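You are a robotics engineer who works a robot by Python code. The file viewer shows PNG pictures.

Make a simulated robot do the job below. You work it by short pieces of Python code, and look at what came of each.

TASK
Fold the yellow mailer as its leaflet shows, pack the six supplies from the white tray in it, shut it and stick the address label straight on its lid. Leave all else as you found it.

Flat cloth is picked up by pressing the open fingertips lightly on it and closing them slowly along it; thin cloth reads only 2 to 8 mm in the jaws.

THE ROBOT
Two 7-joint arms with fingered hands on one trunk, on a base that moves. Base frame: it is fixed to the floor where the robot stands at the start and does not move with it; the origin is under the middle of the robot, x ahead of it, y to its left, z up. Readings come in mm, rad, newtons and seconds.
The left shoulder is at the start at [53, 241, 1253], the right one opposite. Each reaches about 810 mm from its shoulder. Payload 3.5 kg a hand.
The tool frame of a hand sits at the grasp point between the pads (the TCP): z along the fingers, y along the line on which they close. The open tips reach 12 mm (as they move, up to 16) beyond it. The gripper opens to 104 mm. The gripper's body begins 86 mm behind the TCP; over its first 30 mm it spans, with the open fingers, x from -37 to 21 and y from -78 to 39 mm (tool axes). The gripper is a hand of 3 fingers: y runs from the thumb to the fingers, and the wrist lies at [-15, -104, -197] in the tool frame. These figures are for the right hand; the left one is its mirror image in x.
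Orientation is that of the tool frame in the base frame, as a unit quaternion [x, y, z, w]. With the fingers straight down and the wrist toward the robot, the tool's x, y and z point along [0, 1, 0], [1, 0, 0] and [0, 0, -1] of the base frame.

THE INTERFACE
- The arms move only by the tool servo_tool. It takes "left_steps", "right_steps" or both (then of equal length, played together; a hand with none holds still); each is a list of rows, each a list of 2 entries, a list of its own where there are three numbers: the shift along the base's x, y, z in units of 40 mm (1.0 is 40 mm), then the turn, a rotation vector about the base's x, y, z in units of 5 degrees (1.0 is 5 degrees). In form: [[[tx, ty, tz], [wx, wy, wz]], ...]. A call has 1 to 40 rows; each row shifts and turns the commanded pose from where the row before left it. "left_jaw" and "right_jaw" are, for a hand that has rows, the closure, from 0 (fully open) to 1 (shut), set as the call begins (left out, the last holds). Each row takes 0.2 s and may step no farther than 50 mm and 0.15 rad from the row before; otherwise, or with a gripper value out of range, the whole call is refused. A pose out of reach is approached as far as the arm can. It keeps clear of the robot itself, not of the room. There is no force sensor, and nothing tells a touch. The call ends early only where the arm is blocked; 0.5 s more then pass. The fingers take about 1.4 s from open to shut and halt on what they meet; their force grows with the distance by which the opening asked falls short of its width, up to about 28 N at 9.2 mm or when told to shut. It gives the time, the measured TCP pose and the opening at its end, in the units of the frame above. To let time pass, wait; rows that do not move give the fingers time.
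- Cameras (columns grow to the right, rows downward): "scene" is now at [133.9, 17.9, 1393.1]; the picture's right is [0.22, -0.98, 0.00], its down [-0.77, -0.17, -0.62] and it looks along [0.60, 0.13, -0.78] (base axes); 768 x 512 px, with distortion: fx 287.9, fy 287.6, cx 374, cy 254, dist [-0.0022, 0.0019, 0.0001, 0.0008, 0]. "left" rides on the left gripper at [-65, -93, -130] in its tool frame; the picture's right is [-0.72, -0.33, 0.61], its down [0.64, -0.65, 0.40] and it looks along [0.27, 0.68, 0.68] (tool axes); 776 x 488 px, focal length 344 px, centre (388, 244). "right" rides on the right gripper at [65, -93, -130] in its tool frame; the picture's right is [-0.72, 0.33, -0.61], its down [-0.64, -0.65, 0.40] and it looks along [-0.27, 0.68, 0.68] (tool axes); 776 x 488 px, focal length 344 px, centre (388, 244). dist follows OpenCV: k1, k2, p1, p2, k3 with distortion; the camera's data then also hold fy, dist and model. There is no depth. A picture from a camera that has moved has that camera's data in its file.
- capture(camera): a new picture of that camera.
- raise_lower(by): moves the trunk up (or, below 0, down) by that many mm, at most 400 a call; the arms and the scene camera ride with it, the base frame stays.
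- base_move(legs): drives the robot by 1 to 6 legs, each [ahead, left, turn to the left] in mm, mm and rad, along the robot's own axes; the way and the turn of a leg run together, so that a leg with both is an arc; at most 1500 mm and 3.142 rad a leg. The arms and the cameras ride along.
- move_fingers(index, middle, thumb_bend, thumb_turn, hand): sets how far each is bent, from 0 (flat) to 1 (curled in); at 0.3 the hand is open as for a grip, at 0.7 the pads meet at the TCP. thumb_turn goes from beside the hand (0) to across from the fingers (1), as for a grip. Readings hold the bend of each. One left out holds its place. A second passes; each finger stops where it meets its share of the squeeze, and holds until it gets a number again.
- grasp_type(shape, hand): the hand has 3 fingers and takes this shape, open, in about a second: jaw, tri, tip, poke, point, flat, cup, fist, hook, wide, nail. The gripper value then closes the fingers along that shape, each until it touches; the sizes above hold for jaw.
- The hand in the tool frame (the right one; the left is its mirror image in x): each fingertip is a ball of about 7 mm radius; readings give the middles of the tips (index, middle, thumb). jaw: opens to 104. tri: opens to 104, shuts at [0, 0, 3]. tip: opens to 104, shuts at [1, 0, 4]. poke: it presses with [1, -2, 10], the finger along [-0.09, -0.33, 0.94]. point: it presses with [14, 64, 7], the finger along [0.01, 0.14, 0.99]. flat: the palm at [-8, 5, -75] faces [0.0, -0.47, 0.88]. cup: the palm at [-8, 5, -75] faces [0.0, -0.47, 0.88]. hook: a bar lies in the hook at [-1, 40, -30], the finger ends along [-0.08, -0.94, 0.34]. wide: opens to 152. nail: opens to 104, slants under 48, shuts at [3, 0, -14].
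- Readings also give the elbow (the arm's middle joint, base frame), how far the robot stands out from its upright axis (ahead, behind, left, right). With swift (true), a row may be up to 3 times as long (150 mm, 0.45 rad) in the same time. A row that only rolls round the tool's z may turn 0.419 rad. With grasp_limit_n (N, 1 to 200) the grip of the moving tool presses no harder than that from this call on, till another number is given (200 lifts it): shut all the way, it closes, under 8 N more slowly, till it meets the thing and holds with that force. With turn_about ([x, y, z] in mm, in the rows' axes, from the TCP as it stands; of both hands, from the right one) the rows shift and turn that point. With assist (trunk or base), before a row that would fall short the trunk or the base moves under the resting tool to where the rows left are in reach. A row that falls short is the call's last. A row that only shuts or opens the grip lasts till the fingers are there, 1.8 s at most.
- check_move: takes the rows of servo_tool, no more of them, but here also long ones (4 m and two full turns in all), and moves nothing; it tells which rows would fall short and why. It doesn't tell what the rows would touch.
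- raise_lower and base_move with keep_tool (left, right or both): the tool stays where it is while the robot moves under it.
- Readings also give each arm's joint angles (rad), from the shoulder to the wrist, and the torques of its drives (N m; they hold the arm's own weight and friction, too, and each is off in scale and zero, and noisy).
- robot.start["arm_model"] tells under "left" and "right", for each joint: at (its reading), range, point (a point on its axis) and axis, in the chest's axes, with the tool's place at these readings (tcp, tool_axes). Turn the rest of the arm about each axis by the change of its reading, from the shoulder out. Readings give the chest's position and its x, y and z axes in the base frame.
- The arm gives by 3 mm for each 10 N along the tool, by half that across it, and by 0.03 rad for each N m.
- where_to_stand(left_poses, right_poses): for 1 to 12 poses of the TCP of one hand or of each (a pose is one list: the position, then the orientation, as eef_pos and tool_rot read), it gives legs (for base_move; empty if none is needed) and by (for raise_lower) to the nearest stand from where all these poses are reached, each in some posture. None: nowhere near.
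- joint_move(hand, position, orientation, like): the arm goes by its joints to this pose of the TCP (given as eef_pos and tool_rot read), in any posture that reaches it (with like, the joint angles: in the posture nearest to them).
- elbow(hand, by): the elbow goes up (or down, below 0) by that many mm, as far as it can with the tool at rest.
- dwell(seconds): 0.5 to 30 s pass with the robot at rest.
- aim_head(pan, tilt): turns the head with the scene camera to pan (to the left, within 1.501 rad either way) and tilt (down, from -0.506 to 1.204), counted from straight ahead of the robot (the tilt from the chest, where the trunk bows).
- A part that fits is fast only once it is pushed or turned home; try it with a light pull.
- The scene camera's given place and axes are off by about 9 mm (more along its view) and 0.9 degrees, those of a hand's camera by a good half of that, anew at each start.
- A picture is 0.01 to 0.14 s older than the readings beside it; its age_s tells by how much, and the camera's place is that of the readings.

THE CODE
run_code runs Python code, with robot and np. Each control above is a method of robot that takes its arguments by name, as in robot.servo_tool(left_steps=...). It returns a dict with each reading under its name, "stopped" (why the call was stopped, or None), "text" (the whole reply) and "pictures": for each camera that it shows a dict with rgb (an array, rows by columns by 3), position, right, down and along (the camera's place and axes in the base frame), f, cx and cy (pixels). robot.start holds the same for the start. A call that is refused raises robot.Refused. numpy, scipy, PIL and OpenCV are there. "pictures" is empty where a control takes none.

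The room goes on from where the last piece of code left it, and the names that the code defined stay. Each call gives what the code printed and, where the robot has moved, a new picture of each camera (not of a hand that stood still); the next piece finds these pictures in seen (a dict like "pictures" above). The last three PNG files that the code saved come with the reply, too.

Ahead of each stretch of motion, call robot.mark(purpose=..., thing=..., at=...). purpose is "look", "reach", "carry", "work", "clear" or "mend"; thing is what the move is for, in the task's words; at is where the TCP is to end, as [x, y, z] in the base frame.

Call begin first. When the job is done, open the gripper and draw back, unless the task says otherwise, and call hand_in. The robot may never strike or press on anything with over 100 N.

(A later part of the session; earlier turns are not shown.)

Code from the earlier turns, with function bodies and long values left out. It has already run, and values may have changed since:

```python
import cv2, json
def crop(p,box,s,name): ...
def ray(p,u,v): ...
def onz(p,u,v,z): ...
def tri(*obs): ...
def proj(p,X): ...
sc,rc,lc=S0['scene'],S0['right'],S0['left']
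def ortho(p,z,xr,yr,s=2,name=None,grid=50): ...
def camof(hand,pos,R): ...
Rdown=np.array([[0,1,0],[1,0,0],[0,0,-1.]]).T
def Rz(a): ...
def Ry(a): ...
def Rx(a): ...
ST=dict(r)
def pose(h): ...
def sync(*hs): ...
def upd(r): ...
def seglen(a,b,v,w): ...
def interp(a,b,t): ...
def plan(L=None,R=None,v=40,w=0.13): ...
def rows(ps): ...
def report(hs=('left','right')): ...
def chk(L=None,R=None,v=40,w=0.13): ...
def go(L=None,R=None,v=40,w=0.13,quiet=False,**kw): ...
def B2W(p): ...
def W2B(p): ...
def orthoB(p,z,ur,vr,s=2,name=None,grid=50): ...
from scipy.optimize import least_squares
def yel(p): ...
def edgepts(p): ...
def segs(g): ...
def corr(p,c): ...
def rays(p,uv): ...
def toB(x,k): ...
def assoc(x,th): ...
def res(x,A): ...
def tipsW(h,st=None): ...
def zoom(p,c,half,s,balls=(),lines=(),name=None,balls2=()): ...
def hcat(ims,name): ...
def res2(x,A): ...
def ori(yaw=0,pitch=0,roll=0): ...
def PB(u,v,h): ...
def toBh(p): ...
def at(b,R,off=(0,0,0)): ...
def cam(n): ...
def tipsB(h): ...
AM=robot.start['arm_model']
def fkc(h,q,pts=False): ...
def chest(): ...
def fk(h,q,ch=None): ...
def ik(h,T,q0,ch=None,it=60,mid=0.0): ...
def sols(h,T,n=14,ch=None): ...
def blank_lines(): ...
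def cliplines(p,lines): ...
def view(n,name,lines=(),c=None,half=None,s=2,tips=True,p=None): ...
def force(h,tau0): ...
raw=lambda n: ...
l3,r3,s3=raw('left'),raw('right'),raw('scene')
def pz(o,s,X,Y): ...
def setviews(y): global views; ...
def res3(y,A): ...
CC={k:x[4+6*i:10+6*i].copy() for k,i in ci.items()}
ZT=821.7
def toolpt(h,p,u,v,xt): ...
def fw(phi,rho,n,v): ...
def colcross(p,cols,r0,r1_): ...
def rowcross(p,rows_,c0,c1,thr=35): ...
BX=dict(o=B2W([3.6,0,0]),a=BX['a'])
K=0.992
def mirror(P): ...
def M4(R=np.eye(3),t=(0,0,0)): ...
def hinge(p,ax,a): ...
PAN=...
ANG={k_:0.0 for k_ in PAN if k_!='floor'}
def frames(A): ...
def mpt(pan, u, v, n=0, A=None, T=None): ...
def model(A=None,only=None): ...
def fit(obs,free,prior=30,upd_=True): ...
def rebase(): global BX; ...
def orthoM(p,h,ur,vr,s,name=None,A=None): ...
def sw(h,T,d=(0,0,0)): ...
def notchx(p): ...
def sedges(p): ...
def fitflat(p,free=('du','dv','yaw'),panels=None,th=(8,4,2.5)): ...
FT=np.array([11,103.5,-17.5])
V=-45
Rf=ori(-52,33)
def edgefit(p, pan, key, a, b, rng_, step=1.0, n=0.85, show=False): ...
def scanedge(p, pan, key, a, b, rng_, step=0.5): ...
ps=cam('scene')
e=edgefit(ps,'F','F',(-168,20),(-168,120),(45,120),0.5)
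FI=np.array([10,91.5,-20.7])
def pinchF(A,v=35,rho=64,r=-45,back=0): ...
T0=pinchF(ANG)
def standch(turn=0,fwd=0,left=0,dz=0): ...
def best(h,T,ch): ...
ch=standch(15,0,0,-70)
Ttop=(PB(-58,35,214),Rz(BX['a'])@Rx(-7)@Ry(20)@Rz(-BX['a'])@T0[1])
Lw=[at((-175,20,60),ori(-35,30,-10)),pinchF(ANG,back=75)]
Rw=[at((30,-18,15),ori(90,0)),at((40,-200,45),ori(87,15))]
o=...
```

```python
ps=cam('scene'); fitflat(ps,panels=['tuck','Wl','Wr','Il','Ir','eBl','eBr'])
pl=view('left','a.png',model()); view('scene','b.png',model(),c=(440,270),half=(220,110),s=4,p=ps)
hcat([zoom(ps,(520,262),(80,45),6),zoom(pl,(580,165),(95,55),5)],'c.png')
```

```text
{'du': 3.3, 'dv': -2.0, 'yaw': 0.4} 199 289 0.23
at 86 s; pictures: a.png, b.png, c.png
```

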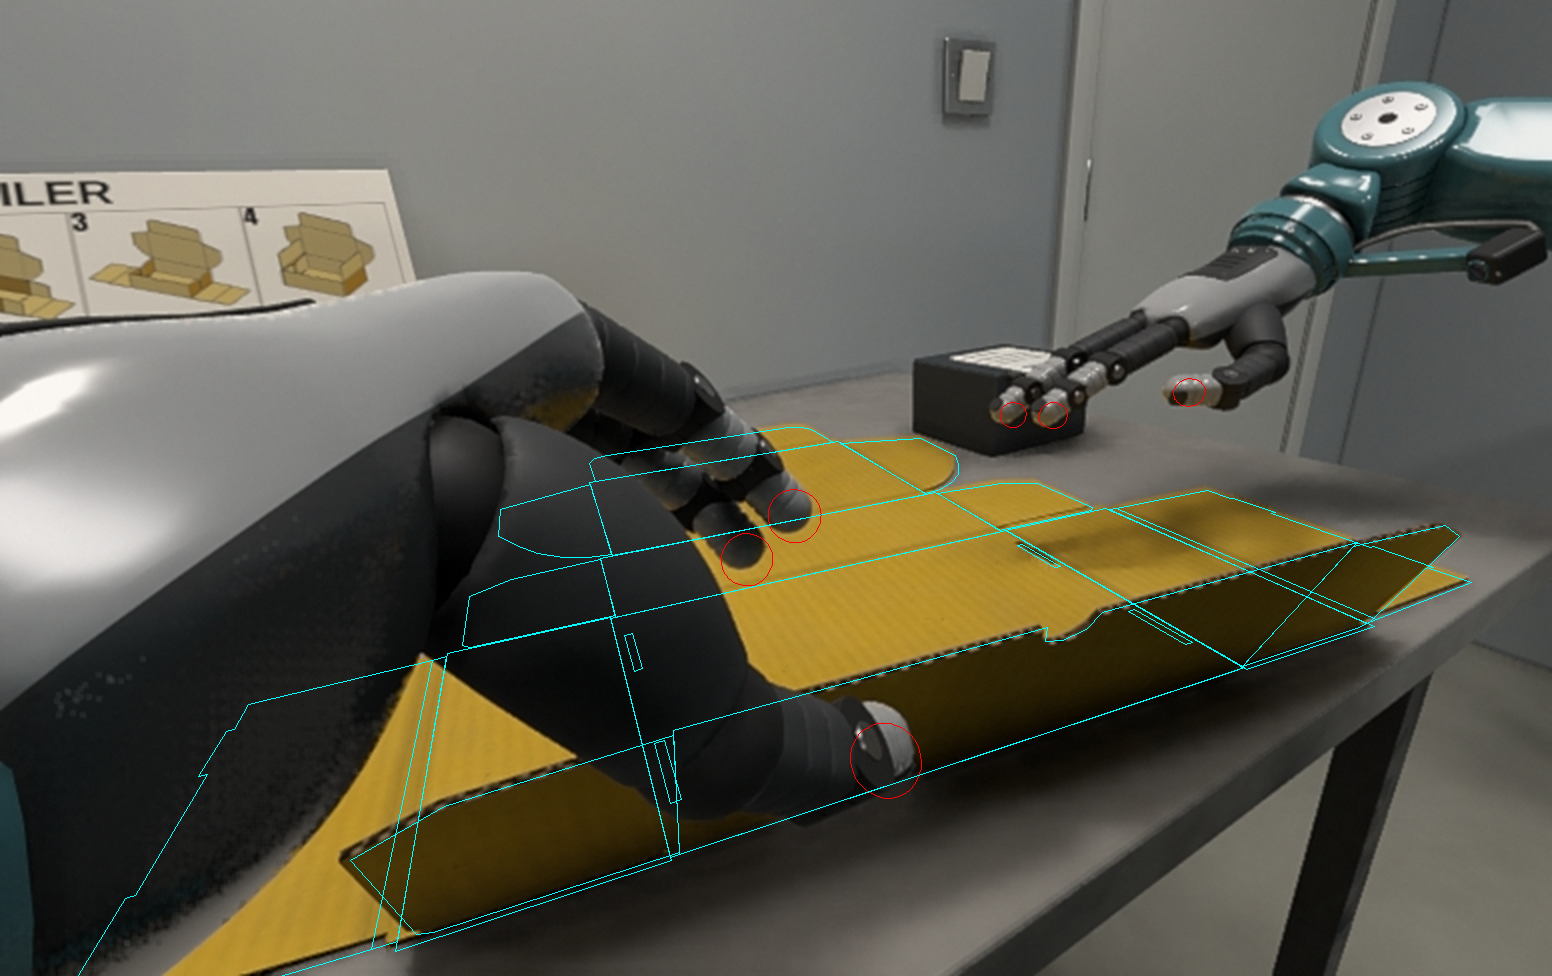

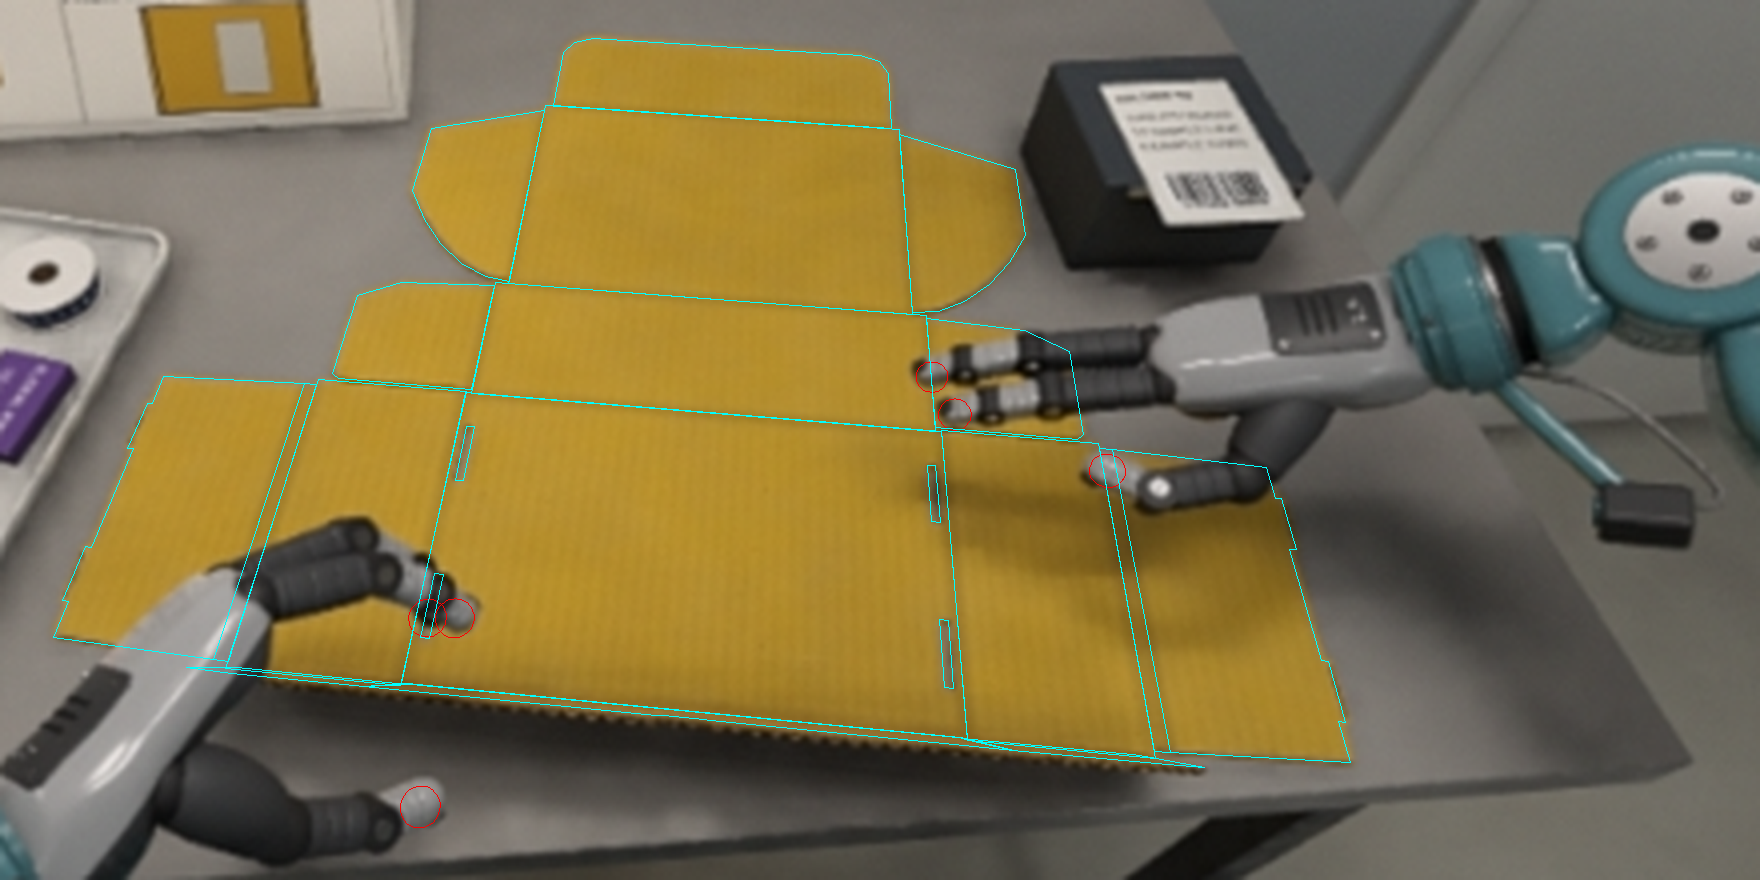

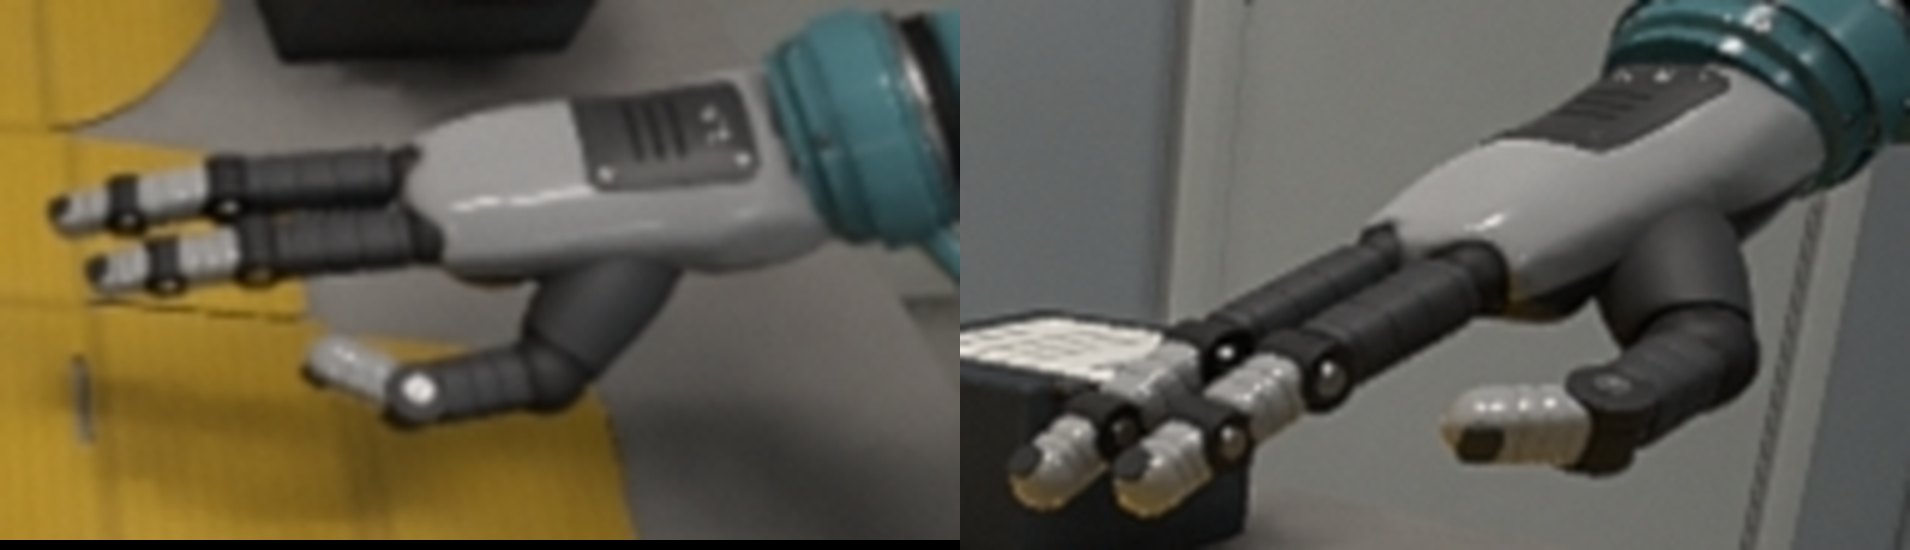

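```python
P_,R_=pose('right')
def tt(a,b):
    X,e=tri((ps,*pz((440,217),6,*a)),(pl,*pz((485,110),5,b[0]-960,b[1]))); return (R_.T@(X-P_)).round(),e
for n,a,b in[('mid tip',(72,213),(1043,480)),('idx tip',(110,272),(1148,485)),('mid DIP',(123,203),(1105,425)),('idx DIP',(166,266),(1213,432)),('mid PIP',(226,184),(1208,345)),('idx PIP',(258,248),(1312,368)),('mid MCP',(410,172),(1390,255)),('idx MCP',(430,233),(1487,277)),
  ('th tip',(332,362),(1478,420)),('th IP',(415,398),(1612,420)),('th MCP',(550,372),(1715,350)),('th base',(640,262),(1690,215)),('plate',(607,175),(1600,140)),('plate2',(742,160),(1712,82))]: print(n,*tt(a,b))
for n,a,b in[('cam',(1643,515),(1508,256)),('wrist cap',(1703,230),(1388,118))]:
    X,e=tri((ps,*pz((220,160),4,*a)),(pl,*pz((0,0),2,*b))); print(n,(R_.T@(X-P_)).round(),e)
```

```text
mid tip [-14. 108. -19.] [0.9, 0.9]
idx tip [  8.  99. -25.] [0.9, 0.9]
mid DIP [-11.  99. -34.] [0.8, 0.8]
idx DIP [ 11.  88. -38.] [1.2, 1.2]
mid PIP [-11.  78. -55.] [1.2, 1.2]
idx PIP [ 10.  69. -55.] [0.3, 0.3]
mid MCP [-10.  37. -82.] [1.2, 1.2]
idx MCP [ 11.  32. -81.] [0.4, 0.4]
th tip [ 39.  47. -52.] [2.1, 2.1]
th IP [ 48.  26. -57.] [0.7, 0.7]
th MCP [ 41.  -4. -75.] [0.4, 0.4]
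th base [  18.  -13. -102.] [1.4, 1.4]
plate [   3.    4. -115.] [1.1, 1.1]
plate2 [   2.  -22. -133.] [0.6, 0.6]
cam [  68.  -99. -147.] [0.9, 0.9]
wrist cap [  -1.  -75. -216.] [1.2, 1.2]
at 86 s; pictures: none, as the robot has not moved
```

```python
ANG.update(du=2.5,dv=-1.5,yaw=0.3,F=66.5); rebase()
def chain(base,tip,Ls,sgn,k3=1.8):
    d=np.array(tip,float)-base; D=np.hypot(d[1],d[2])
    de=np.linspace(0,1.9,80); ys=Ls[1]*np.sin(-de)+Ls[2]*np.sin(-k3*de); zs=Ls[0]+Ls[1]*np.cos(de)+Ls[2]*np.cos(k3*de)
    i=np.argmin(np.abs(np.hypot(ys,zs)-D)); t1=np.arctan2(sgn*d[1],d[2])-np.arctan2(ys[i],zs[i])
    p1=base+Ls[0]*np.array([0,sgn*np.sin(t1),np.cos(t1)]); p2=p1+Ls[1]*np.array([0,sgn*np.sin(t1-de[i]),np.cos(t1-de[i])])
    p1[0]=base[0]+d[0]*0.5; p2[0]=base[0]+d[0]*0.8
    return [np.array(base,float),p1,p2,np.array(tip,float)]
def spheres(h,tips):
    m=np.array([1 if h=='right' else -1,1,1]); t=np.array(tips,float)*m; C=[]
    def cap(n,a,b,ra,rb,k=4):
        for s_ in np.linspace(0,1,k): C.append((n,np.array(a)*(1-s_)+np.array(b)*s_,ra*(1-s_)+rb*s_))
    for n,base,tp,Ls in(('idx',np.array([11,32,-81.]),t[0],(46,26,17.5)),('mid',np.array([-10,37,-82.]),t[1],(49,29,18))):
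        c=chain(base,tp,Ls,1); cap(n+'1',c[0],c[1],10,9.5,5); cap(n+'2',c[1],c[2],9,8,3); cap(n+'3',c[2],c[3],8,7.3,3)
    if t[2][0]>25: c=[np.array([12,-18,-98.]),np.array([41,-4,-75.]),np.array([49,24,-57.]),t[2]]
    else: c=chain(np.array([0,-28,-100.]),t[2],(46,37,24),-1,2.2)
    cap('th1',c[0],c[1],18,13); cap('th2',c[1],c[2],11,10); cap('th3',c[2],c[3],9,8,3)
    for x_ in(-12,7): cap('palm',(x_,22,-90),(x_-4,-38,-130),16,19,5)
    cap('wrist',(-15,-55,-152),(-15,-104,-197),33,45,3); cap('cam',(10,-60,-152),(62,-95,-147),8,8,4); cap('cam',(66,-93,-137),(70,-103,-155),16,16,2)
    return [c[0] for c in C],np.array([c[1]*m for c in C]),np.array([c[2] for c in C])
def paneldist(Pb,A,only=None):
    T=frames(A); out={}
    for k_,P in PAN.items():
        if only and k_ not in only: continue
        Mi=np.linalg.inv(T[k_]); q_=Pb@Mi[:3,:3].T+Mi[:3,3]; poly=(np.array(P)*K).astype(np.float32)
        d2=np.array([max(0,-cv2.pointPolygonTest(poly,(float(a),float(b)),True)) for a,b in q_[:,:2]]); out[k_]=np.hypot(d2,q_[:,2]-0.85)-0.85
    return out
def clear(h,T,tips,A=None,lim=6,only=None):
    N,C,r_=spheres(h,tips); Pb=toBh(T[0]+C@T[1].T); D=paneldist(Pb,A or ANG,only); D['table']=Pb[:,2]+1e3*(Pb[:,0]<-150-0.19*Pb[:,1]-r_); o={}
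    for k_,d in D.items():
        d=d-r_; i=d.argmin()
        if d[i]<lim: o[k_]=(N[i],round(float(d[i]),1))
    return o
JAW=lambda h,w:(np.array([[6,w/2+7,4],[-11,w/2+7,4],[0,-w/2-8,3]])*[1 if h=='right' else -1,1,1])
RFL=np.array([[11,97.5,-25],[-10.5,105.5,-19],[39.4,43,-51]]); FI=RFL[0]
Tp=pinchF(ANG,rho=66)
print(clear('left',Tp,JAW('left',50),lim=12),clear('left',Tp,JAW('left',2),lim=12))
Rw=[at((100,-200,75),ori(87,16),FI),at((138,-235,35),ori(87,18),FI)]
print(clear('right',Rw[1],RFL,lim=25))
o=chk(L=[pinchF(ANG,rho=66,back=25),Tp],R=Rw)
```

```text
{'o': array([503.54, 247.19,   0.  ]), 'a': np.float64(-15.602721982264216)}
{} {'F': ('mid3', -0.1)}
{'table': ('mid3', 24.5)}
every row is in reach
left fingertips at the last pose, as now bent (base frame): [[431.0, 299.0, 899.0], [439.0, 310.0, 888.0], [375.0, 320.0, 869.0]]
right fingertips at the last pose, as now bent (base frame): [[571.0, -16.0, 857.0], [596.0, -13.0, 854.0], [527.0, -64.0, 864.0]]
at 86 s; pictures: scene
```

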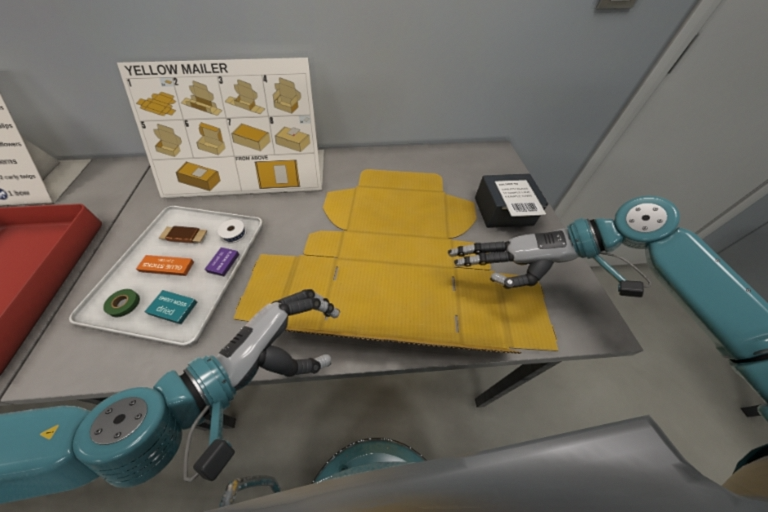

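```python
sync()
Rw=[at((110,-200,75),ori(87,16),FI),at((152,-232,35),ori(88,18),FI)]
Tp=pinchF(ANG,rho=65)
robot.mark(purpose="reach",thing="front wall (to lift the blank)",at=Tp[0])
go(L=[pinchF(ANG,rho=65,back=25),Tp],R=Rw,v=[40,25])
def grip(h,val,lim=None,n=1):
    kw={h+'_steps':[[[0,0,0],[0,0,0]]]*n,h+'_jaw':val}
    if lim: kw['grasp_limit_n']=lim
    o=upd(robot.servo_tool(**kw)); print(h,'width',o[h+'_width'],o[h+'_bend'],o['stopped']); return o
grip('left',1.0,16)
view('left','a.png',model())
```

```text
left [407.1 311.  881. ] err [ 0.4  0.7 -1.2] rot err [ 0.1 -0.2 -0.2] w 51.3 q [0.855, 0.747, -1.744, 2.262, -0.682, -0.733, 2.182]
right [572.7 -98.9 804.1] err [0.4 2.6 1.3] rot err [-0.1 -0.3 -0.3] w 51.1 q [0.885, 0.735, -0.222, 0.424, 1.618, -1.641, -1.955]
left width 0.0 [0.7, 0.71, 0.68, 1.0] None
at 91 s; pictures: scene, right, left, a.png
```

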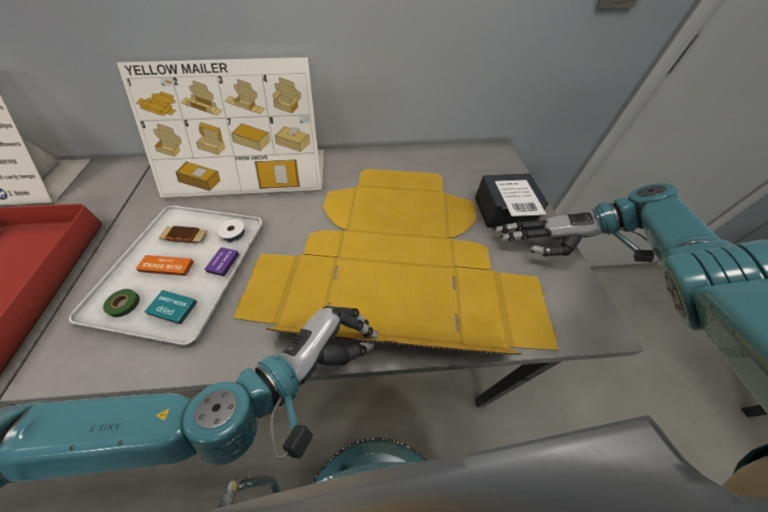

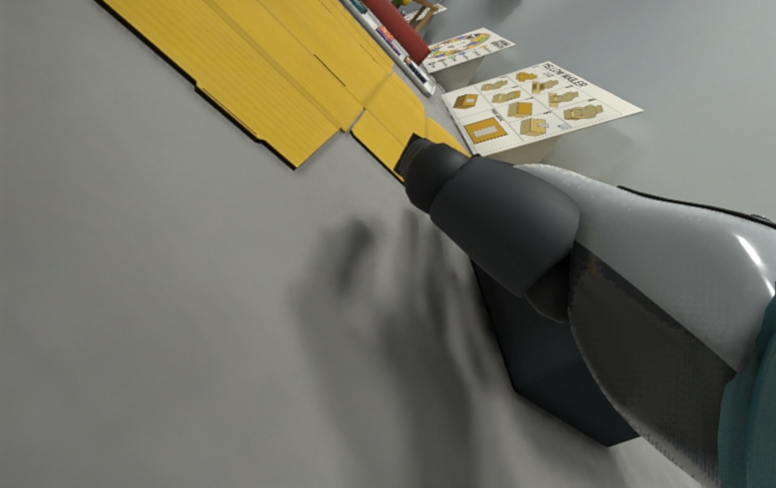

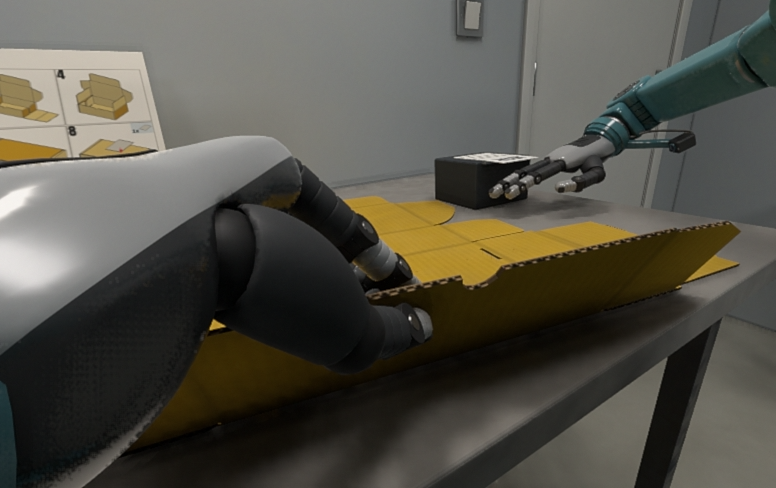

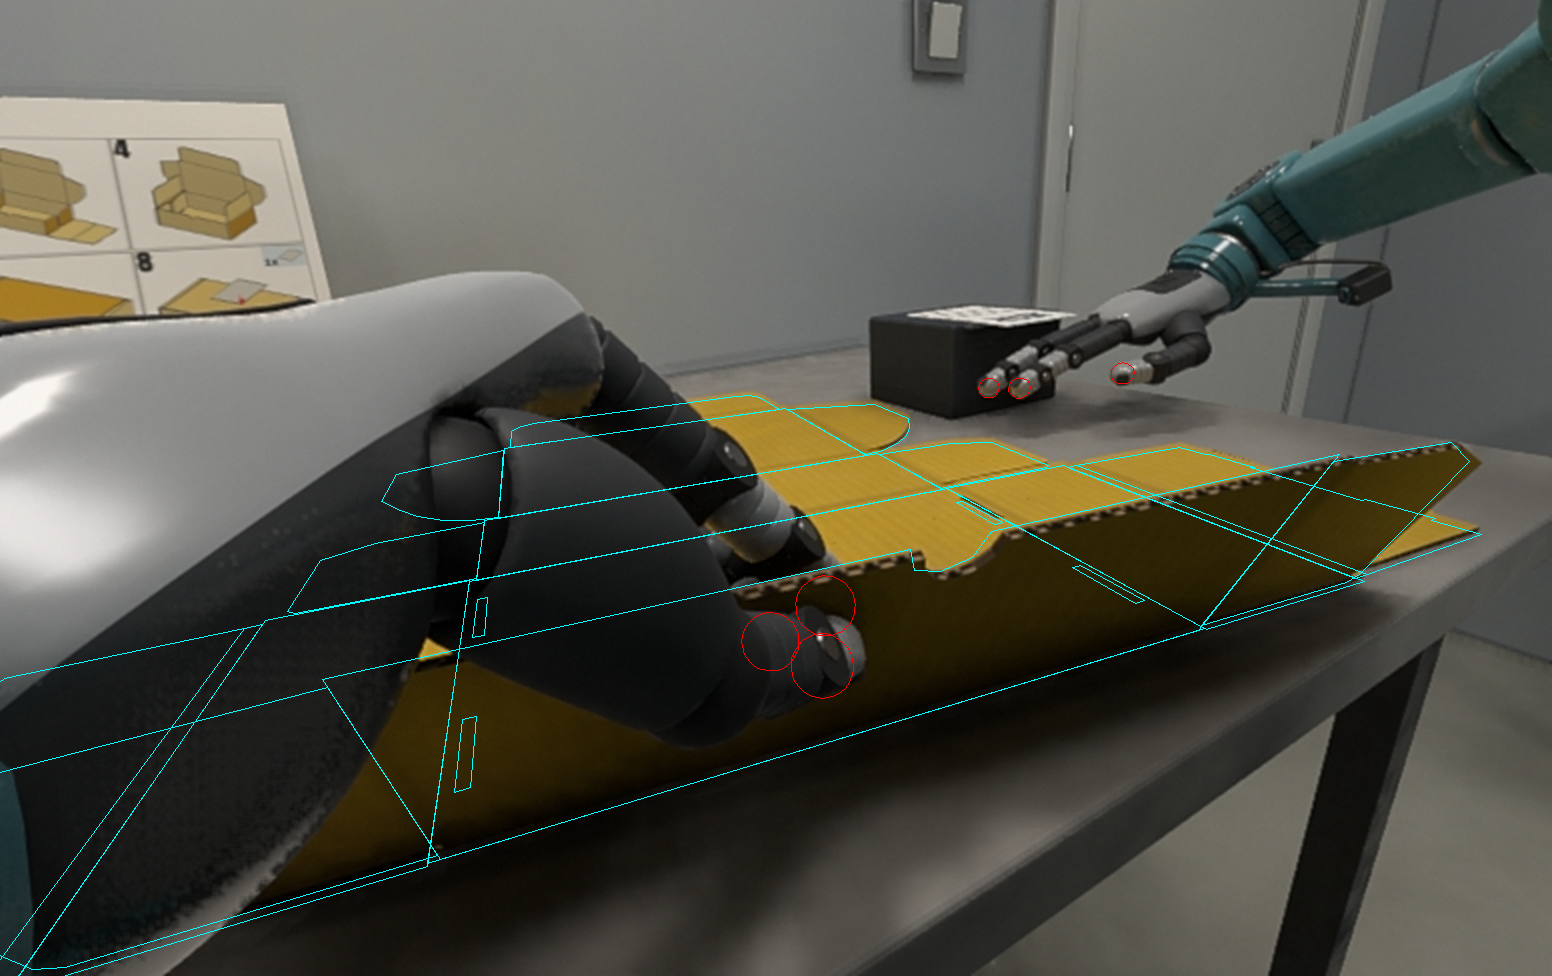

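```python
def rotB(T,piv,R):
    Rw_=Rz(BX['a'])@R@Rz(-BX['a']); c=PB(*piv); return (c+Rw_@(T[0]-c),Rw_@T[1])
def liftT(a,extra,roll):
    p=rotB(Tp,(405,0,0),Ry(a))[0]; return (p,rotB(Tp,(0,0,0),Rx(roll)@Ry(a+extra))[1])
Lw=[liftT(3,2,0),liftT(10,4,-2),liftT(17,5,-4)]
robot.mark(purpose="work",thing="mailer blank: raise its front to free the back wall",at=Lw[-1][0])
o=chk(L=Lw)
if 'every row' in o['text']:
    go(L=Lw,v=[14,25,25])
    A=dict(ANG,tp=17,dh=95,du=14)
    ps=view('scene','a.png',model(A),c=(400,250),half=(230,130),s=4); pr=view('right','b.png',model(A))
```

```text
every row is in reach
left fingertips at the last pose, as now bent (base frame): [[447.0, 292.0, 1032.0], [451.0, 302.0, 1019.0], [435.0, 300.0, 1028.0]]
left [ 444.9  297.8 1029.9] err [-0.5 -1.7 -0.3] rot err [-0.1 -0.2 -0.3] w 0.9 q [1.546, 0.709, -1.642, 2.417, 0.536, -0.806, 2.087]
at 93 s; pictures: scene, left, a.png, b.png
```

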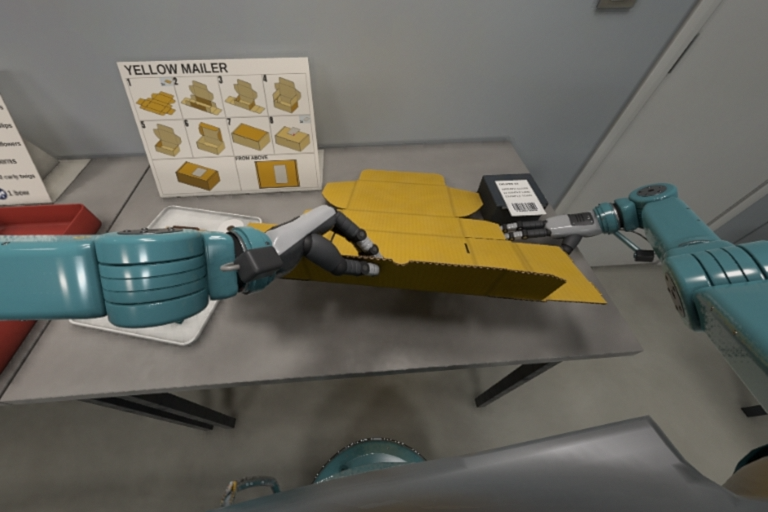

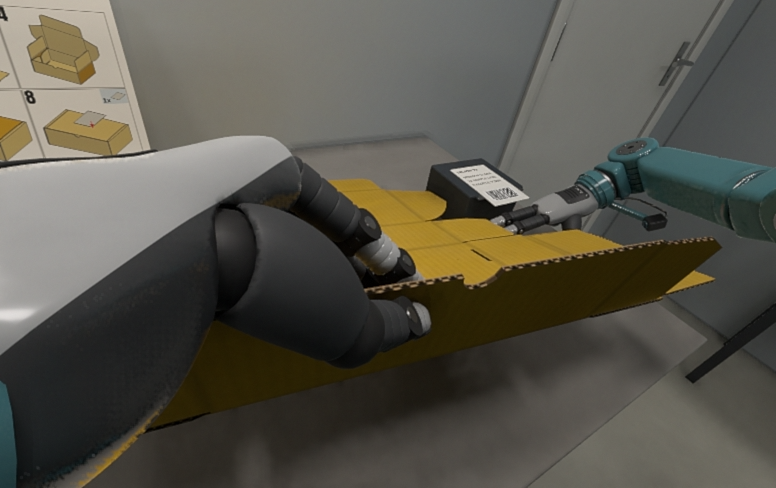

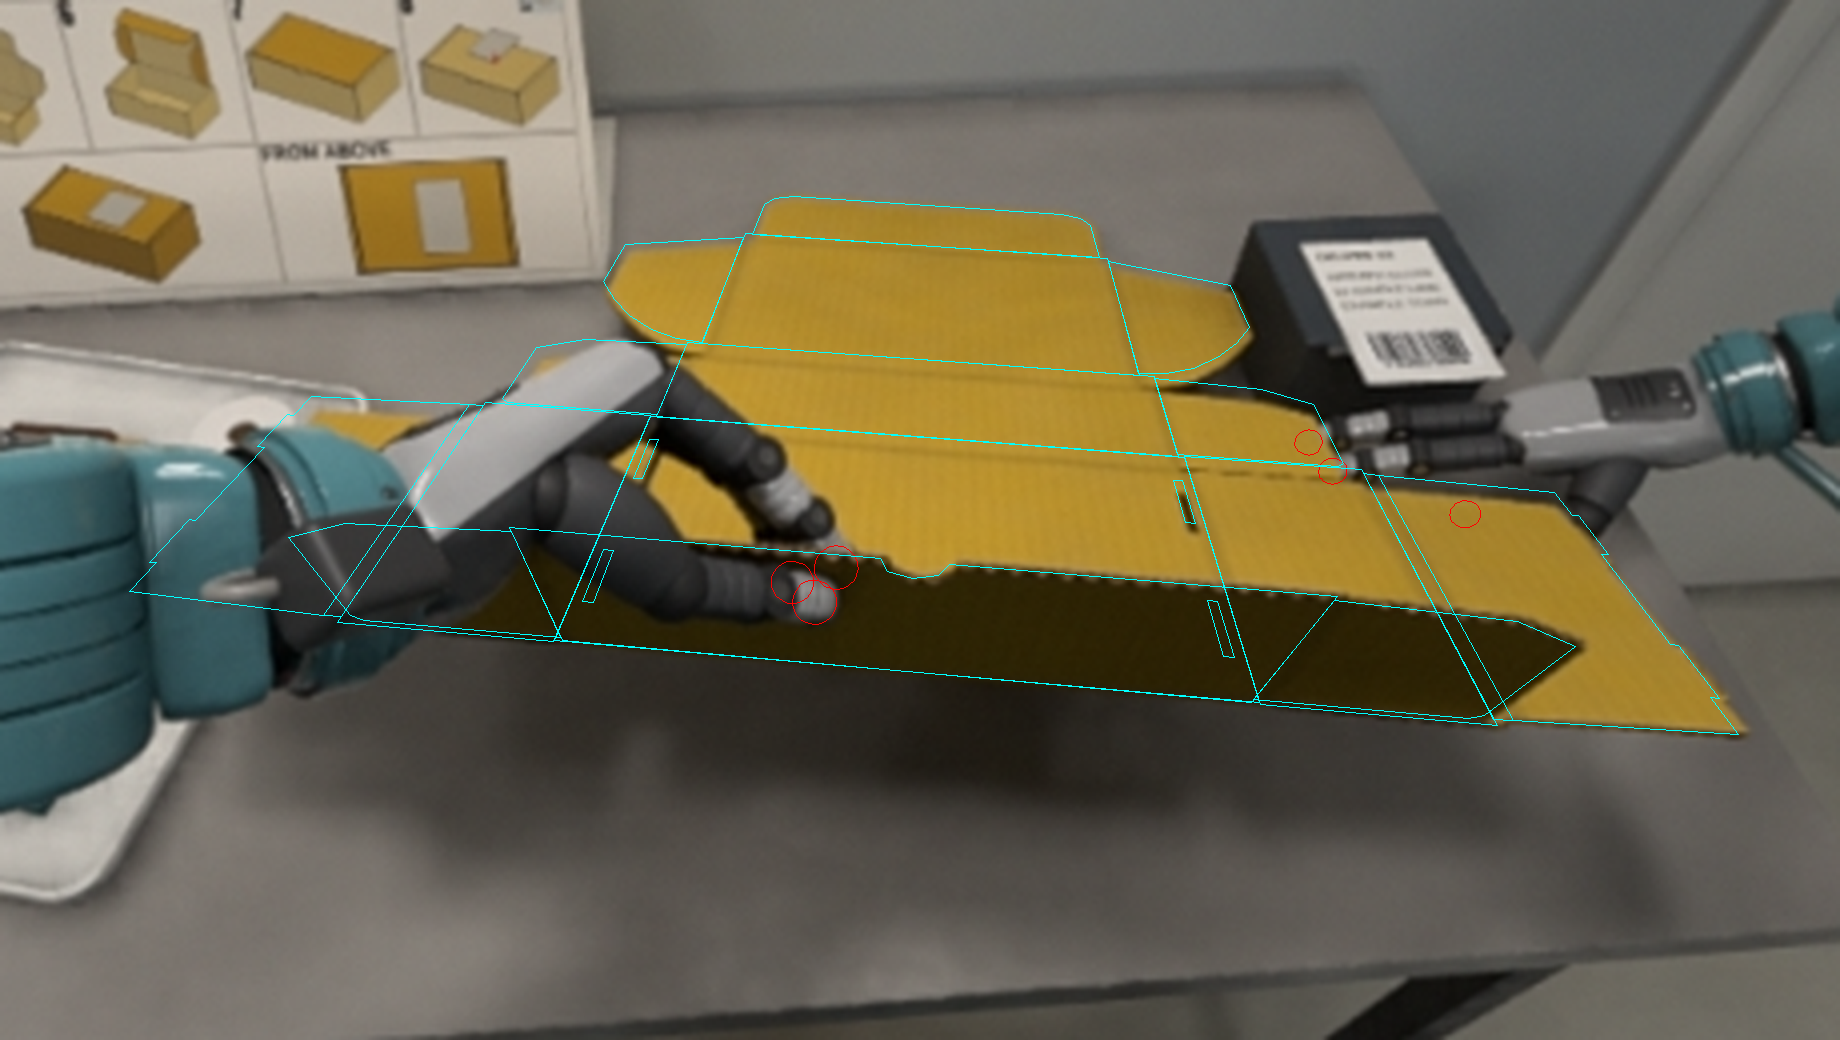

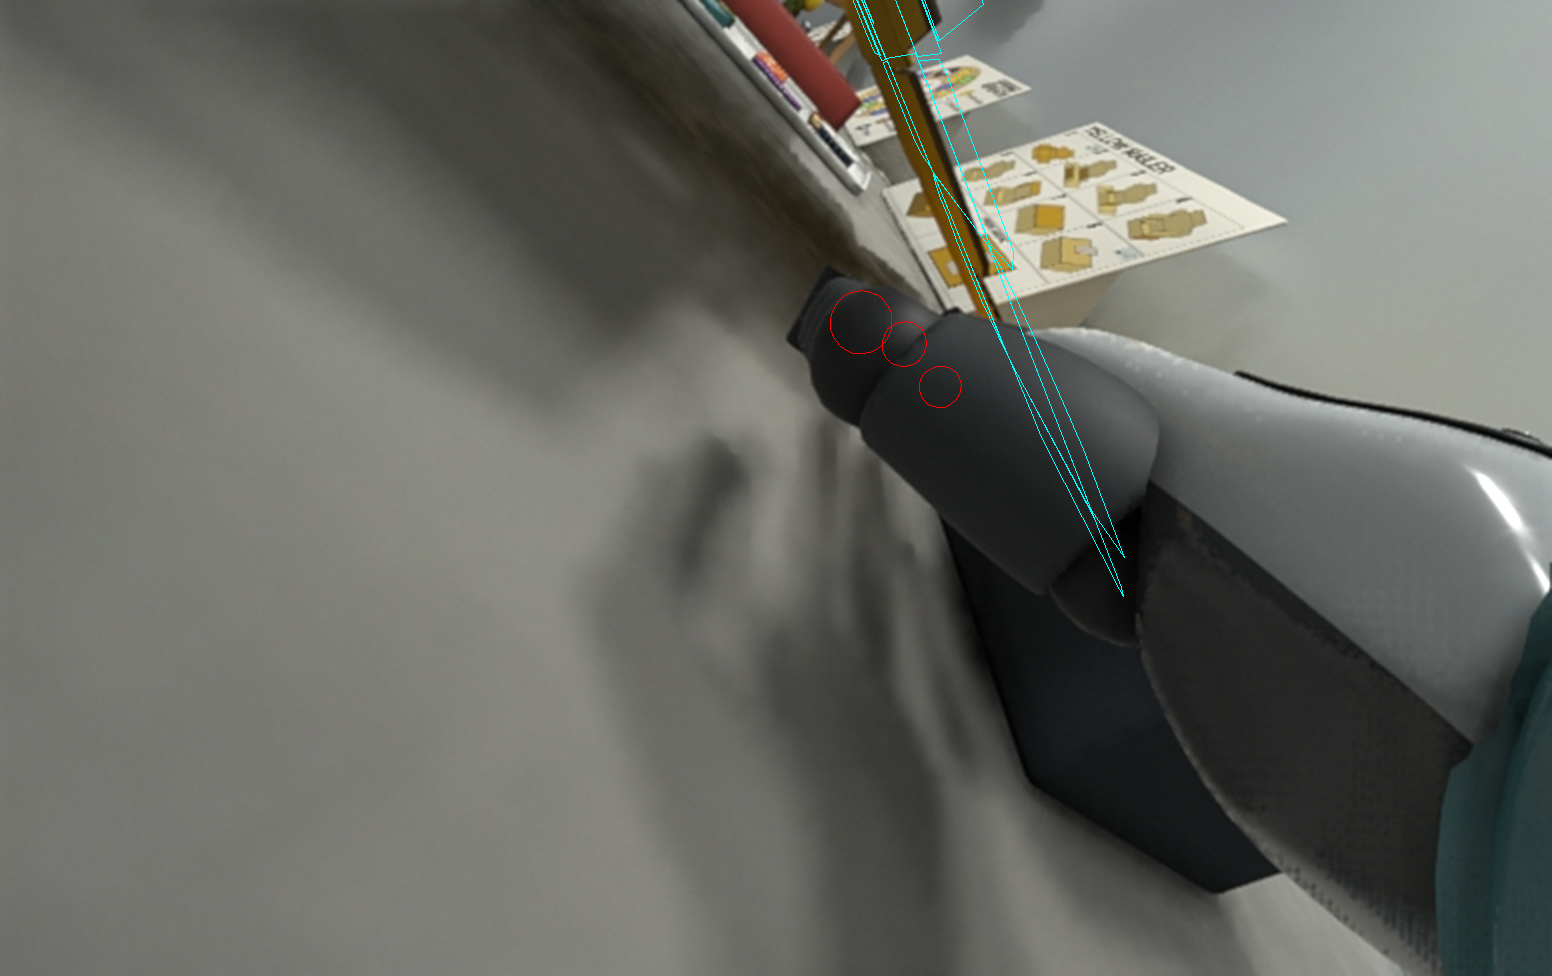

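```python
FLAT=dict(ANG); pl=cam('left')
ANG.update(tp=19,dh=88,du=14)
o_=(170,120)
obs=[(ps,pz(o_,4,1748,733),('Ir',-79,-302)),(ps,pz(o_,4,1557,507),('Ir',79,-302)),(ps,pz(o_,4,1316,420),('eBr',149,-208)),(ps,pz(o_,4,1253,337),('Wr',240,-193.5)),(ps,pz(o_,4,1233,291),('Wr',300,-193.5)),(ps,pz(o_,4,605,291),('Wl',240,193.5)),(ps,pz(o_,4,625,252),('Wl',300,193.5)),(ps,pz(o_,4,316,411),('Il',79,302)),(ps,pz(o_,4,1586,648),('eFr',-149,-208)),(ps,pz(o_,4,793,197),('tuck',409,96)),(ps,pz(o_,4,1062,215),('tuck',409,-96)),
 (pl,(721,244),('eFr',-149,-208)),(pl,(715,279),('Ir',-79,-302)),(pl,(580,229),('Ir',79,-302)),(pl,(446,203),('Wr',240,-193.5)),(pr,(493,136),('Ir',79,-302))]
fit(obs,['du','dv','dh','yaw','tp','tr','B','lid','tuck','F'],prior=8)
for v_,h_,p_ in((-180,18,20),(-100,12,20),(-60,12,22)): print(v_,clear('right',at((152,v_,h_),ori(88,p_),FI),RFL,lim=15))
```

```text
{'du': 11.0, 'dv': -42.6, 'dh': 96.3, 'yaw': 7.0, 'tp': 15.4, 'tr': 5.3, 'B': -6.9, 'lid': 8.5, 'tuck': -2.2, 'F': 69.1} res [11.9  4.9  5.4  1.2  1.1  2.9  1.3  5.8 28.7  2.3  2.8  3.  17.2  9.6  1.3  2.1]
-180 {'eBr': ('mid1', -1.7), 'table': ('mid3', 7.8)}
-100 {'B': ('mid1', 6.9), 'lid': ('mid1', 8.8), 'eBr': ('palm', -17.4), 'Ir': ('cam', -1.8), 'Wr': ('mid1', 8.9), 'table': ('mid3', 1.8)}
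-60 {'B': ('palm', -1.5), 'lid': ('palm', 4.5), 'eBr': ('palm', -18.4), 'str': ('cam', 14.6), 'Ir': ('cam', 8.4), 'Wr': ('palm', 0.8), 'table': ('mid3', 2.1)}
at 93 s; pictures: none, as the robot has not moved
```

```python
ANG.update(FLAT); ANG.update(tp=17,dh=95,du=14)
for p,uv,m in obs: print(m,np.round(uv),(proj(p,PB(*mpt(*m)))-uv).round(1))
```

```text
('Ir', -79, -302) [606. 303.] [-2.3  0.3]
('Ir', 79, -302) [559. 246.] [-0.6 -3.6]
('eBr', 149, -208) [498. 224.] [-0.6 -3.8]
('Wr', 240, -193.5) [483. 204.] [-0.8 -2.5]
('Wr', 300, -193.5) [478. 192.] [-0.7 -1.3]
('Wl', 240, 193.5) [321. 192.] [-0.4 -2.3]
('Wl', 300, 193.5) [326. 182.] [ 0.2 -1.9]
('Il', 79, 302) [248. 222.] [-1.2 -3.7]
('eFr', -149, -208) [566. 282.] [-2.6 -0.4]
('tuck', 409, 96) [368. 169.] [ 0.2 -0.1]
('tuck', 409, -96) [435. 173.] [-0.1 -0.2]
('eFr', -149, -208) [721 244] [-3.   4.1]
('Ir', -79, -302) [715 279] [-1.4  1.1]
('Ir', 79, -302) [580 229] [-4.3 -4.3]
('Wr', 240, -193.5) [446 203] [-1.6 -4.7]
('Ir', 79, -302) [493 136] [  -1.6 -134. ]
at 93 s; pictures: none, as the robot has not moved
```

```python
fit(obs[:-1],['du','dv','dh','yaw','tp','tr','B','lid','tuck','F'],prior=6)
print(mpt('eBr',87,-208),mpt('eBr',149,-208),mpt('B',168,-128),mpt('tuck',409,0))
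for v_,h_,p_ in((-180,14,20),(-140,12,22),(-110,12,22),(-100,12,20)): print(v_,clear('right',at((150,v_,h_),ori(88,p_),FI),RFL,lim=15))
```

```text
{'du': 10.5, 'dv': -2.8, 'dh': 89.7, 'yaw': 0.2, 'tp': 19.5, 'tr': 0.1, 'B': 0.8, 'lid': 3.8, 'tuck': 0.0, 'F': 65.4} res [0.5 0.6 0.5 0.5 0.4 0.4 0.7 0.4 1.5 0.5 0.4 1.  1.6 3.5 0.9]
[  97.38 -208.83   89.54] [ 155.64 -208.61   69.82] [ 173.24 -129.18   63.94] [403.84  -1.34   2.64]
-180 {'table': ('mid3', 3.8)}
-140 {'table': ('mid3', 2.1)}
-110 {'eBr': ('palm', 8.8), 'table': ('mid3', 2.1)}
-100 {'eBr': ('palm', 1.4), 'Wr': ('mid1', 14.7), 'table': ('mid3', 1.8)}
at 93 s; pictures: none, as the robot has not moved
```

```python
LIFT=dict(ANG)
from scipy.optimize import minimize
def polyd(q_,poly):
    a=poly; b=np.roll(poly,-1,0); d=b-a; rel=q_[:,None]-a[None]; t=np.clip((rel*d).sum(-1)/(d*d).sum(-1),0,1); ds=np.linalg.norm(rel-t[...,None]*d,axis=-1).min(1)
    c=((a[:,1]>q_[:,1:2])!=(b[:,1]>q_[:,1:2]))&(q_[:,:1]<d[:,0]*(q_[:,1:2]-a[:,1])/(d[:,1]+1e-9)+a[:,0]); return np.where(c.sum(1)%2==1,0,ds)
def sdist(Pb,r_,T,k_,side=-1):
    # signed clearance of spheres that should lie on one side of a panel (side -1: outer face)
    Mi=np.linalg.inv(T[k_]); q_=Pb@Mi[:3,:3].T+Mi[:3,3]; d2=polyd(q_[:,:2],np.array(PAN[k_])*K); n=side*(q_[:,2]-0.85)
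    d=np.where(n>0,np.hypot(d2,n),np.where(d2>0,d2,n)); d=np.where((n<=0)&(d2>0)&(d2<r_),np.maximum(n,d2-(r_-d2)*5),d)
    return d-0.85-r_,q_
NR,CR,rR=spheres('right',RFL)
def shoulder(h,ch=None): c,Rc=ch or chest(); return c+Rc@np.array(AM[h]['point'][1])
def optB(phi,z0,shl,CRr=(CR,rR)):
    A=dict(FLAT,B=phi); T=frames(A); C,r_=CRr
    def f(z):
        Tt=at(z[:3],ori(z[3],z[4],z[5]),FI); Pb=toBh(Tt[0]+C@Tt[1].T); dB,q_=sdist(Pb,r_,T,'B'); i=dB.argmin(); pen=lambda d,m:np.maximum(0,m-d.min())
        w_=Tt[0]+Tt[1]@np.array([-15,-104,-197.])
        return np.r_[3*dB[i],0.5*max(0,143-q_[i,0]),0.5*max(0,q_[i,0]-160),pen(sdist(Pb,r_,T,'lid')[0],1),0.7*pen(sdist(Pb,r_,T,'eBr')[0],0),0.4*pen(sdist(Pb,r_,T,'Wr')[0],0),3*pen(Pb[:,2]-r_,4),
            max(0,np.linalg.norm(w_-shl)-560),(z-z0)*np.array([0.02,0.04,0.03,0.12,0.1,0.1]),0.05*z[5],0.05*(z[3]-90)]
    best=None
    for dv in(0,40):
        s=least_squares(f,np.array(z0,float)+[0,dv,0,0,0,0],diff_step=None,x_scale=[5,10,5,2,2,2],max_nfev=60)
        if best is None or s.cost<best.cost: best=s
    return best.x
shl=shoulder('right')+Rz(BX['a'])@[60,0,0]; print(toBh(shoulder('right')))
z=np.array([150,-108,12,88,22,0.]); PZ={}
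for phi in(25,35,45,55,65,75,90,105,120,135,150,162,173):
    z=optB(phi,z,shl); PZ[phi]=z; print(phi,z.round(),clear('right',at(z[:3],ori(*z[3:]),FI),RFL,dict(FLAT,B=phi),lim=4))
```

```text
[-298.35 -232.53  376.38]
25 [ 156. -114.   14.   95.   26.    4.] {'B': ('idx2', 0.0), 'eBr': ('th2', -4.0), 'Wr': ('idx1', -0.9), 'table': ('th2', 3.8)}
35 [145. -94.  15.  99.  25.   3.] {'B': ('idx1', 0.0), 'eBr': ('th2', -0.5), 'Wr': ('idx1', 3.3), 'table': ('th2', 4.0)}
45 [135. -89.  25. 102.  30.  -2.] {'B': ('idx1', 0.0), 'eBr': ('th2', -0.3), 'table': ('th1', 4.0)}
55 [124. -88.  34. 109.  32.  -7.] {'B': ('idx1', 0.0), 'eBr': ('th2', -0.4), 'table': ('cam', 4.0)}
65 [113. -87.  41. 114.  33.  -7.] {'B': ('idx2', 0.0), 'eBr': ('th2', -0.3)}
75 [107. -86.  55. 116.  33.  -4.] {'B': ('idx3', 0.0), 'eBr': ('th2', -0.2)}
90 [ 92. -86.  60. 118.  32.  -0.] {'B': ('idx3', 0.0), 'eBr': ('th2', -0.1)}
105 [ 77. -86.  60. 118.  30.   3.] {'B': ('idx3', 0.0), 'eBr': ('th2', -0.1)}
120 [ 62. -86.  56. 117.  28.   5.] {'B': ('idx3', 0.0), 'eBr': ('th2', -0.1)}
135 [ 47. -86.  49. 114.  25.   6.] {'B': ('idx3', 0.0), 'eBr': ('th2', -0.1)}
150 [ 34. -86.  39. 112.  23.   6.] {'B': ('idx3', 0.0), 'eBr': ('th2', -0.0)}
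162 [ 26. -86.  28. 109.  22.   5.] {'B': ('idx3', 0.0), 'eBr': ('th2', -0.0)}
173 [ 10. -86.  20. 106.  22.   4.] {'B': ('mid3', 0.0), 'lid': ('idx3', 3.5)}
at 93 s; pictures: none, as the robot has not moved
```

```python
cl,cr_=corr(lc,CC['left']),corr(rc,CC['right']); cs0=corr(sc,CC['scene']); cs1=corr(s3,CC['scene'])
LAB=[tri((cr_,*pz((0,0),3,1016,338)),(cl,*pz((330,0),3,939,233))),tri((cr_,*pz((0,0),3,1166,500)),(cl,*pz((330,0),3,1188,47))),tri((cr_,*pz((0,0),3,1152,253)),(cl,*pz((330,0),3,729,114)))]
for X,e in LAB: print(toBh(X).round(1),e)
print([toBh(onz(cr_,*pz((0,0),3,*q_),ZT)).round() for q_ in[(936,390),(1125,592)]],toBh(onz(cl,*pz((330,0),3,690,255),ZT)).round(),tri((cr_,*pz((0,0),3,1142,207)),(cl,*pz((330,0),3,650,138))))
DISP=np.array([toBh(LAB[0][0])[:2]+[0,25],toBh(LAB[1][0])[:2]+[0,-20],[345,-305],[324,-190]]); DISPW=B2W(np.c_[DISP,np.zeros(4)])
def dispd(Pb,r_):
    d2=polyd(Pb[:,:2],W2B(DISPW)[:,:2]); return np.hypot(d2,np.maximum(0,Pb[:,2]-76))-r_
def optB(phi,z0,shl,CRr=(CR,rR),starts=(0,40,80)):
    A=dict(FLAT,B=phi); T=frames(A); C,r_=CRr
    def f(z):
        Tt=at(z[:3],ori(z[3],z[4],z[5]),FI); Pb=toBh(Tt[0]+C@Tt[1].T); dB,q_=sdist(Pb,r_,T,'B'); i=dB.argmin(); pen=lambda d,m:np.maximum(0,m-d.min())
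        w_=Tt[0]+Tt[1]@np.array([-15,-104,-197.])
        return np.r_[3*dB[i],0.5*max(0,143-q_[i,0]),0.5*max(0,q_[i,0]-162),0.5*pen(sdist(Pb,r_,T,'lid')[0],1),0.4*pen(sdist(Pb,r_,T,'eBr')[0],-3),0.3*pen(sdist(Pb,r_,T,'Wr')[0],-3),3*pen(Pb[:,2]-r_,4),2*pen(dispd(Pb,r_),10),
            max(0,np.linalg.norm(w_-shl)-565),(z-z0)*np.array([0.02,0.03,0.03,0.12,0.1,0.1]),0.05*z[5],0.1*(z[3]-90)]
    best=None
    for dv in starts:
        s=least_squares(f,np.array(z0,float)+[0,dv,0,0,0,0],x_scale=[5,10,5,2,2,2],max_nfev=50)
        if best is None or s.cost<best.cost: best=s
    return best.x
shl=shoulder('right')
z=np.array([150,-108,12,88,22,0.]); PZ={}
for phi in(25,35,45,55,65,75,90,105,120,135,150,162,173):
    z=optB(phi,z,shl); PZ[phi]=z; print(phi,z.round(),clear('right',at(z[:3],ori(*z[3:]),FI),RFL,dict(FLAT,B=phi),lim=4))
```

```text
[ 181.9 -239.5   72.7] [0.0, 0.0]
[ 196.4 -315.4   72.4] [0.0, 0.0]
[ 295.9 -220.9   74.1] [0.1, 0.1]
[array([ 214., -215.,    0.]), array([ 232., -329.,    0.])] [ 321. -195.    0.] (array([757.4, -27.8, 892.5]), [0.7, 0.7])
25 [ 160. -112.   13.   74.   24.    1.] {'B': ('idx2', -0.3), 'lid': ('idx2', 3.3), 'eBr': ('th3', -8.5), 'Wr': ('mid1', -4.4), 'table': ('th2', 3.3)}
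35 [159. -91.  15.  73.  26.   6.] {'B': ('idx1', -0.2), 'eBr': ('palm', -15.2), 'table': ('th1', 3.6)}
45 [180. -41.  33.  75.  32.  -5.] {'B': ('th2', 0.1), 'eBr': ('palm', -16.0), 'Ir': ('cam', 3.2), 'Wr': ('palm', -1.0)}
55 [191. -43.  55.  75.  30. -11.] {'B': ('th2', 0.0), 'eBr': ('th1', -5.0), 'Wr': ('palm', -4.2)}
65 [173. -41.  62.  81.  29.  -9.] {'B': ('th2', 0.0), 'eBr': ('th1', -3.6), 'Wr': ('palm', 4.0)}
75 [159. -41.  66.  85.  29.  -7.] {'B': ('th2', 0.0), 'eBr': ('th1', -1.5)}
90 [141. -41.  70.  86.  28.  -6.] {'B': ('th2', 0.0), 'eBr': ('th1', 0.9)}
105 [124. -41.  70.  87.  28.  -5.] {'B': ('th2', 0.0), 'eBr': ('th2', 1.5)}
120 [107. -41.  67.  88.  29.  -4.] {'B': ('th2', 0.0), 'eBr': ('th2', 1.7)}
135 [ 93. -41.  61.  89.  29.  -4.] {'B': ('th2', 0.0), 'eBr': ('th2', 1.6)}
150 [ 80. -41.  52.  89.  31.  -4.] {'B': ('th2', 0.0), 'eBr': ('th2', 1.2)}
162 [ 73. -41.  43.  89.  32.  -4.] {'B': ('th2', 0.0), 'eBr': ('th1', -0.0)}
173 [ 68. -41.  33.  89.  33.  -3.] {'B': ('th2', 0.0), 'eBr': ('th1', -1.8)}
at 93 s; pictures: none, as the robot has not moved
```

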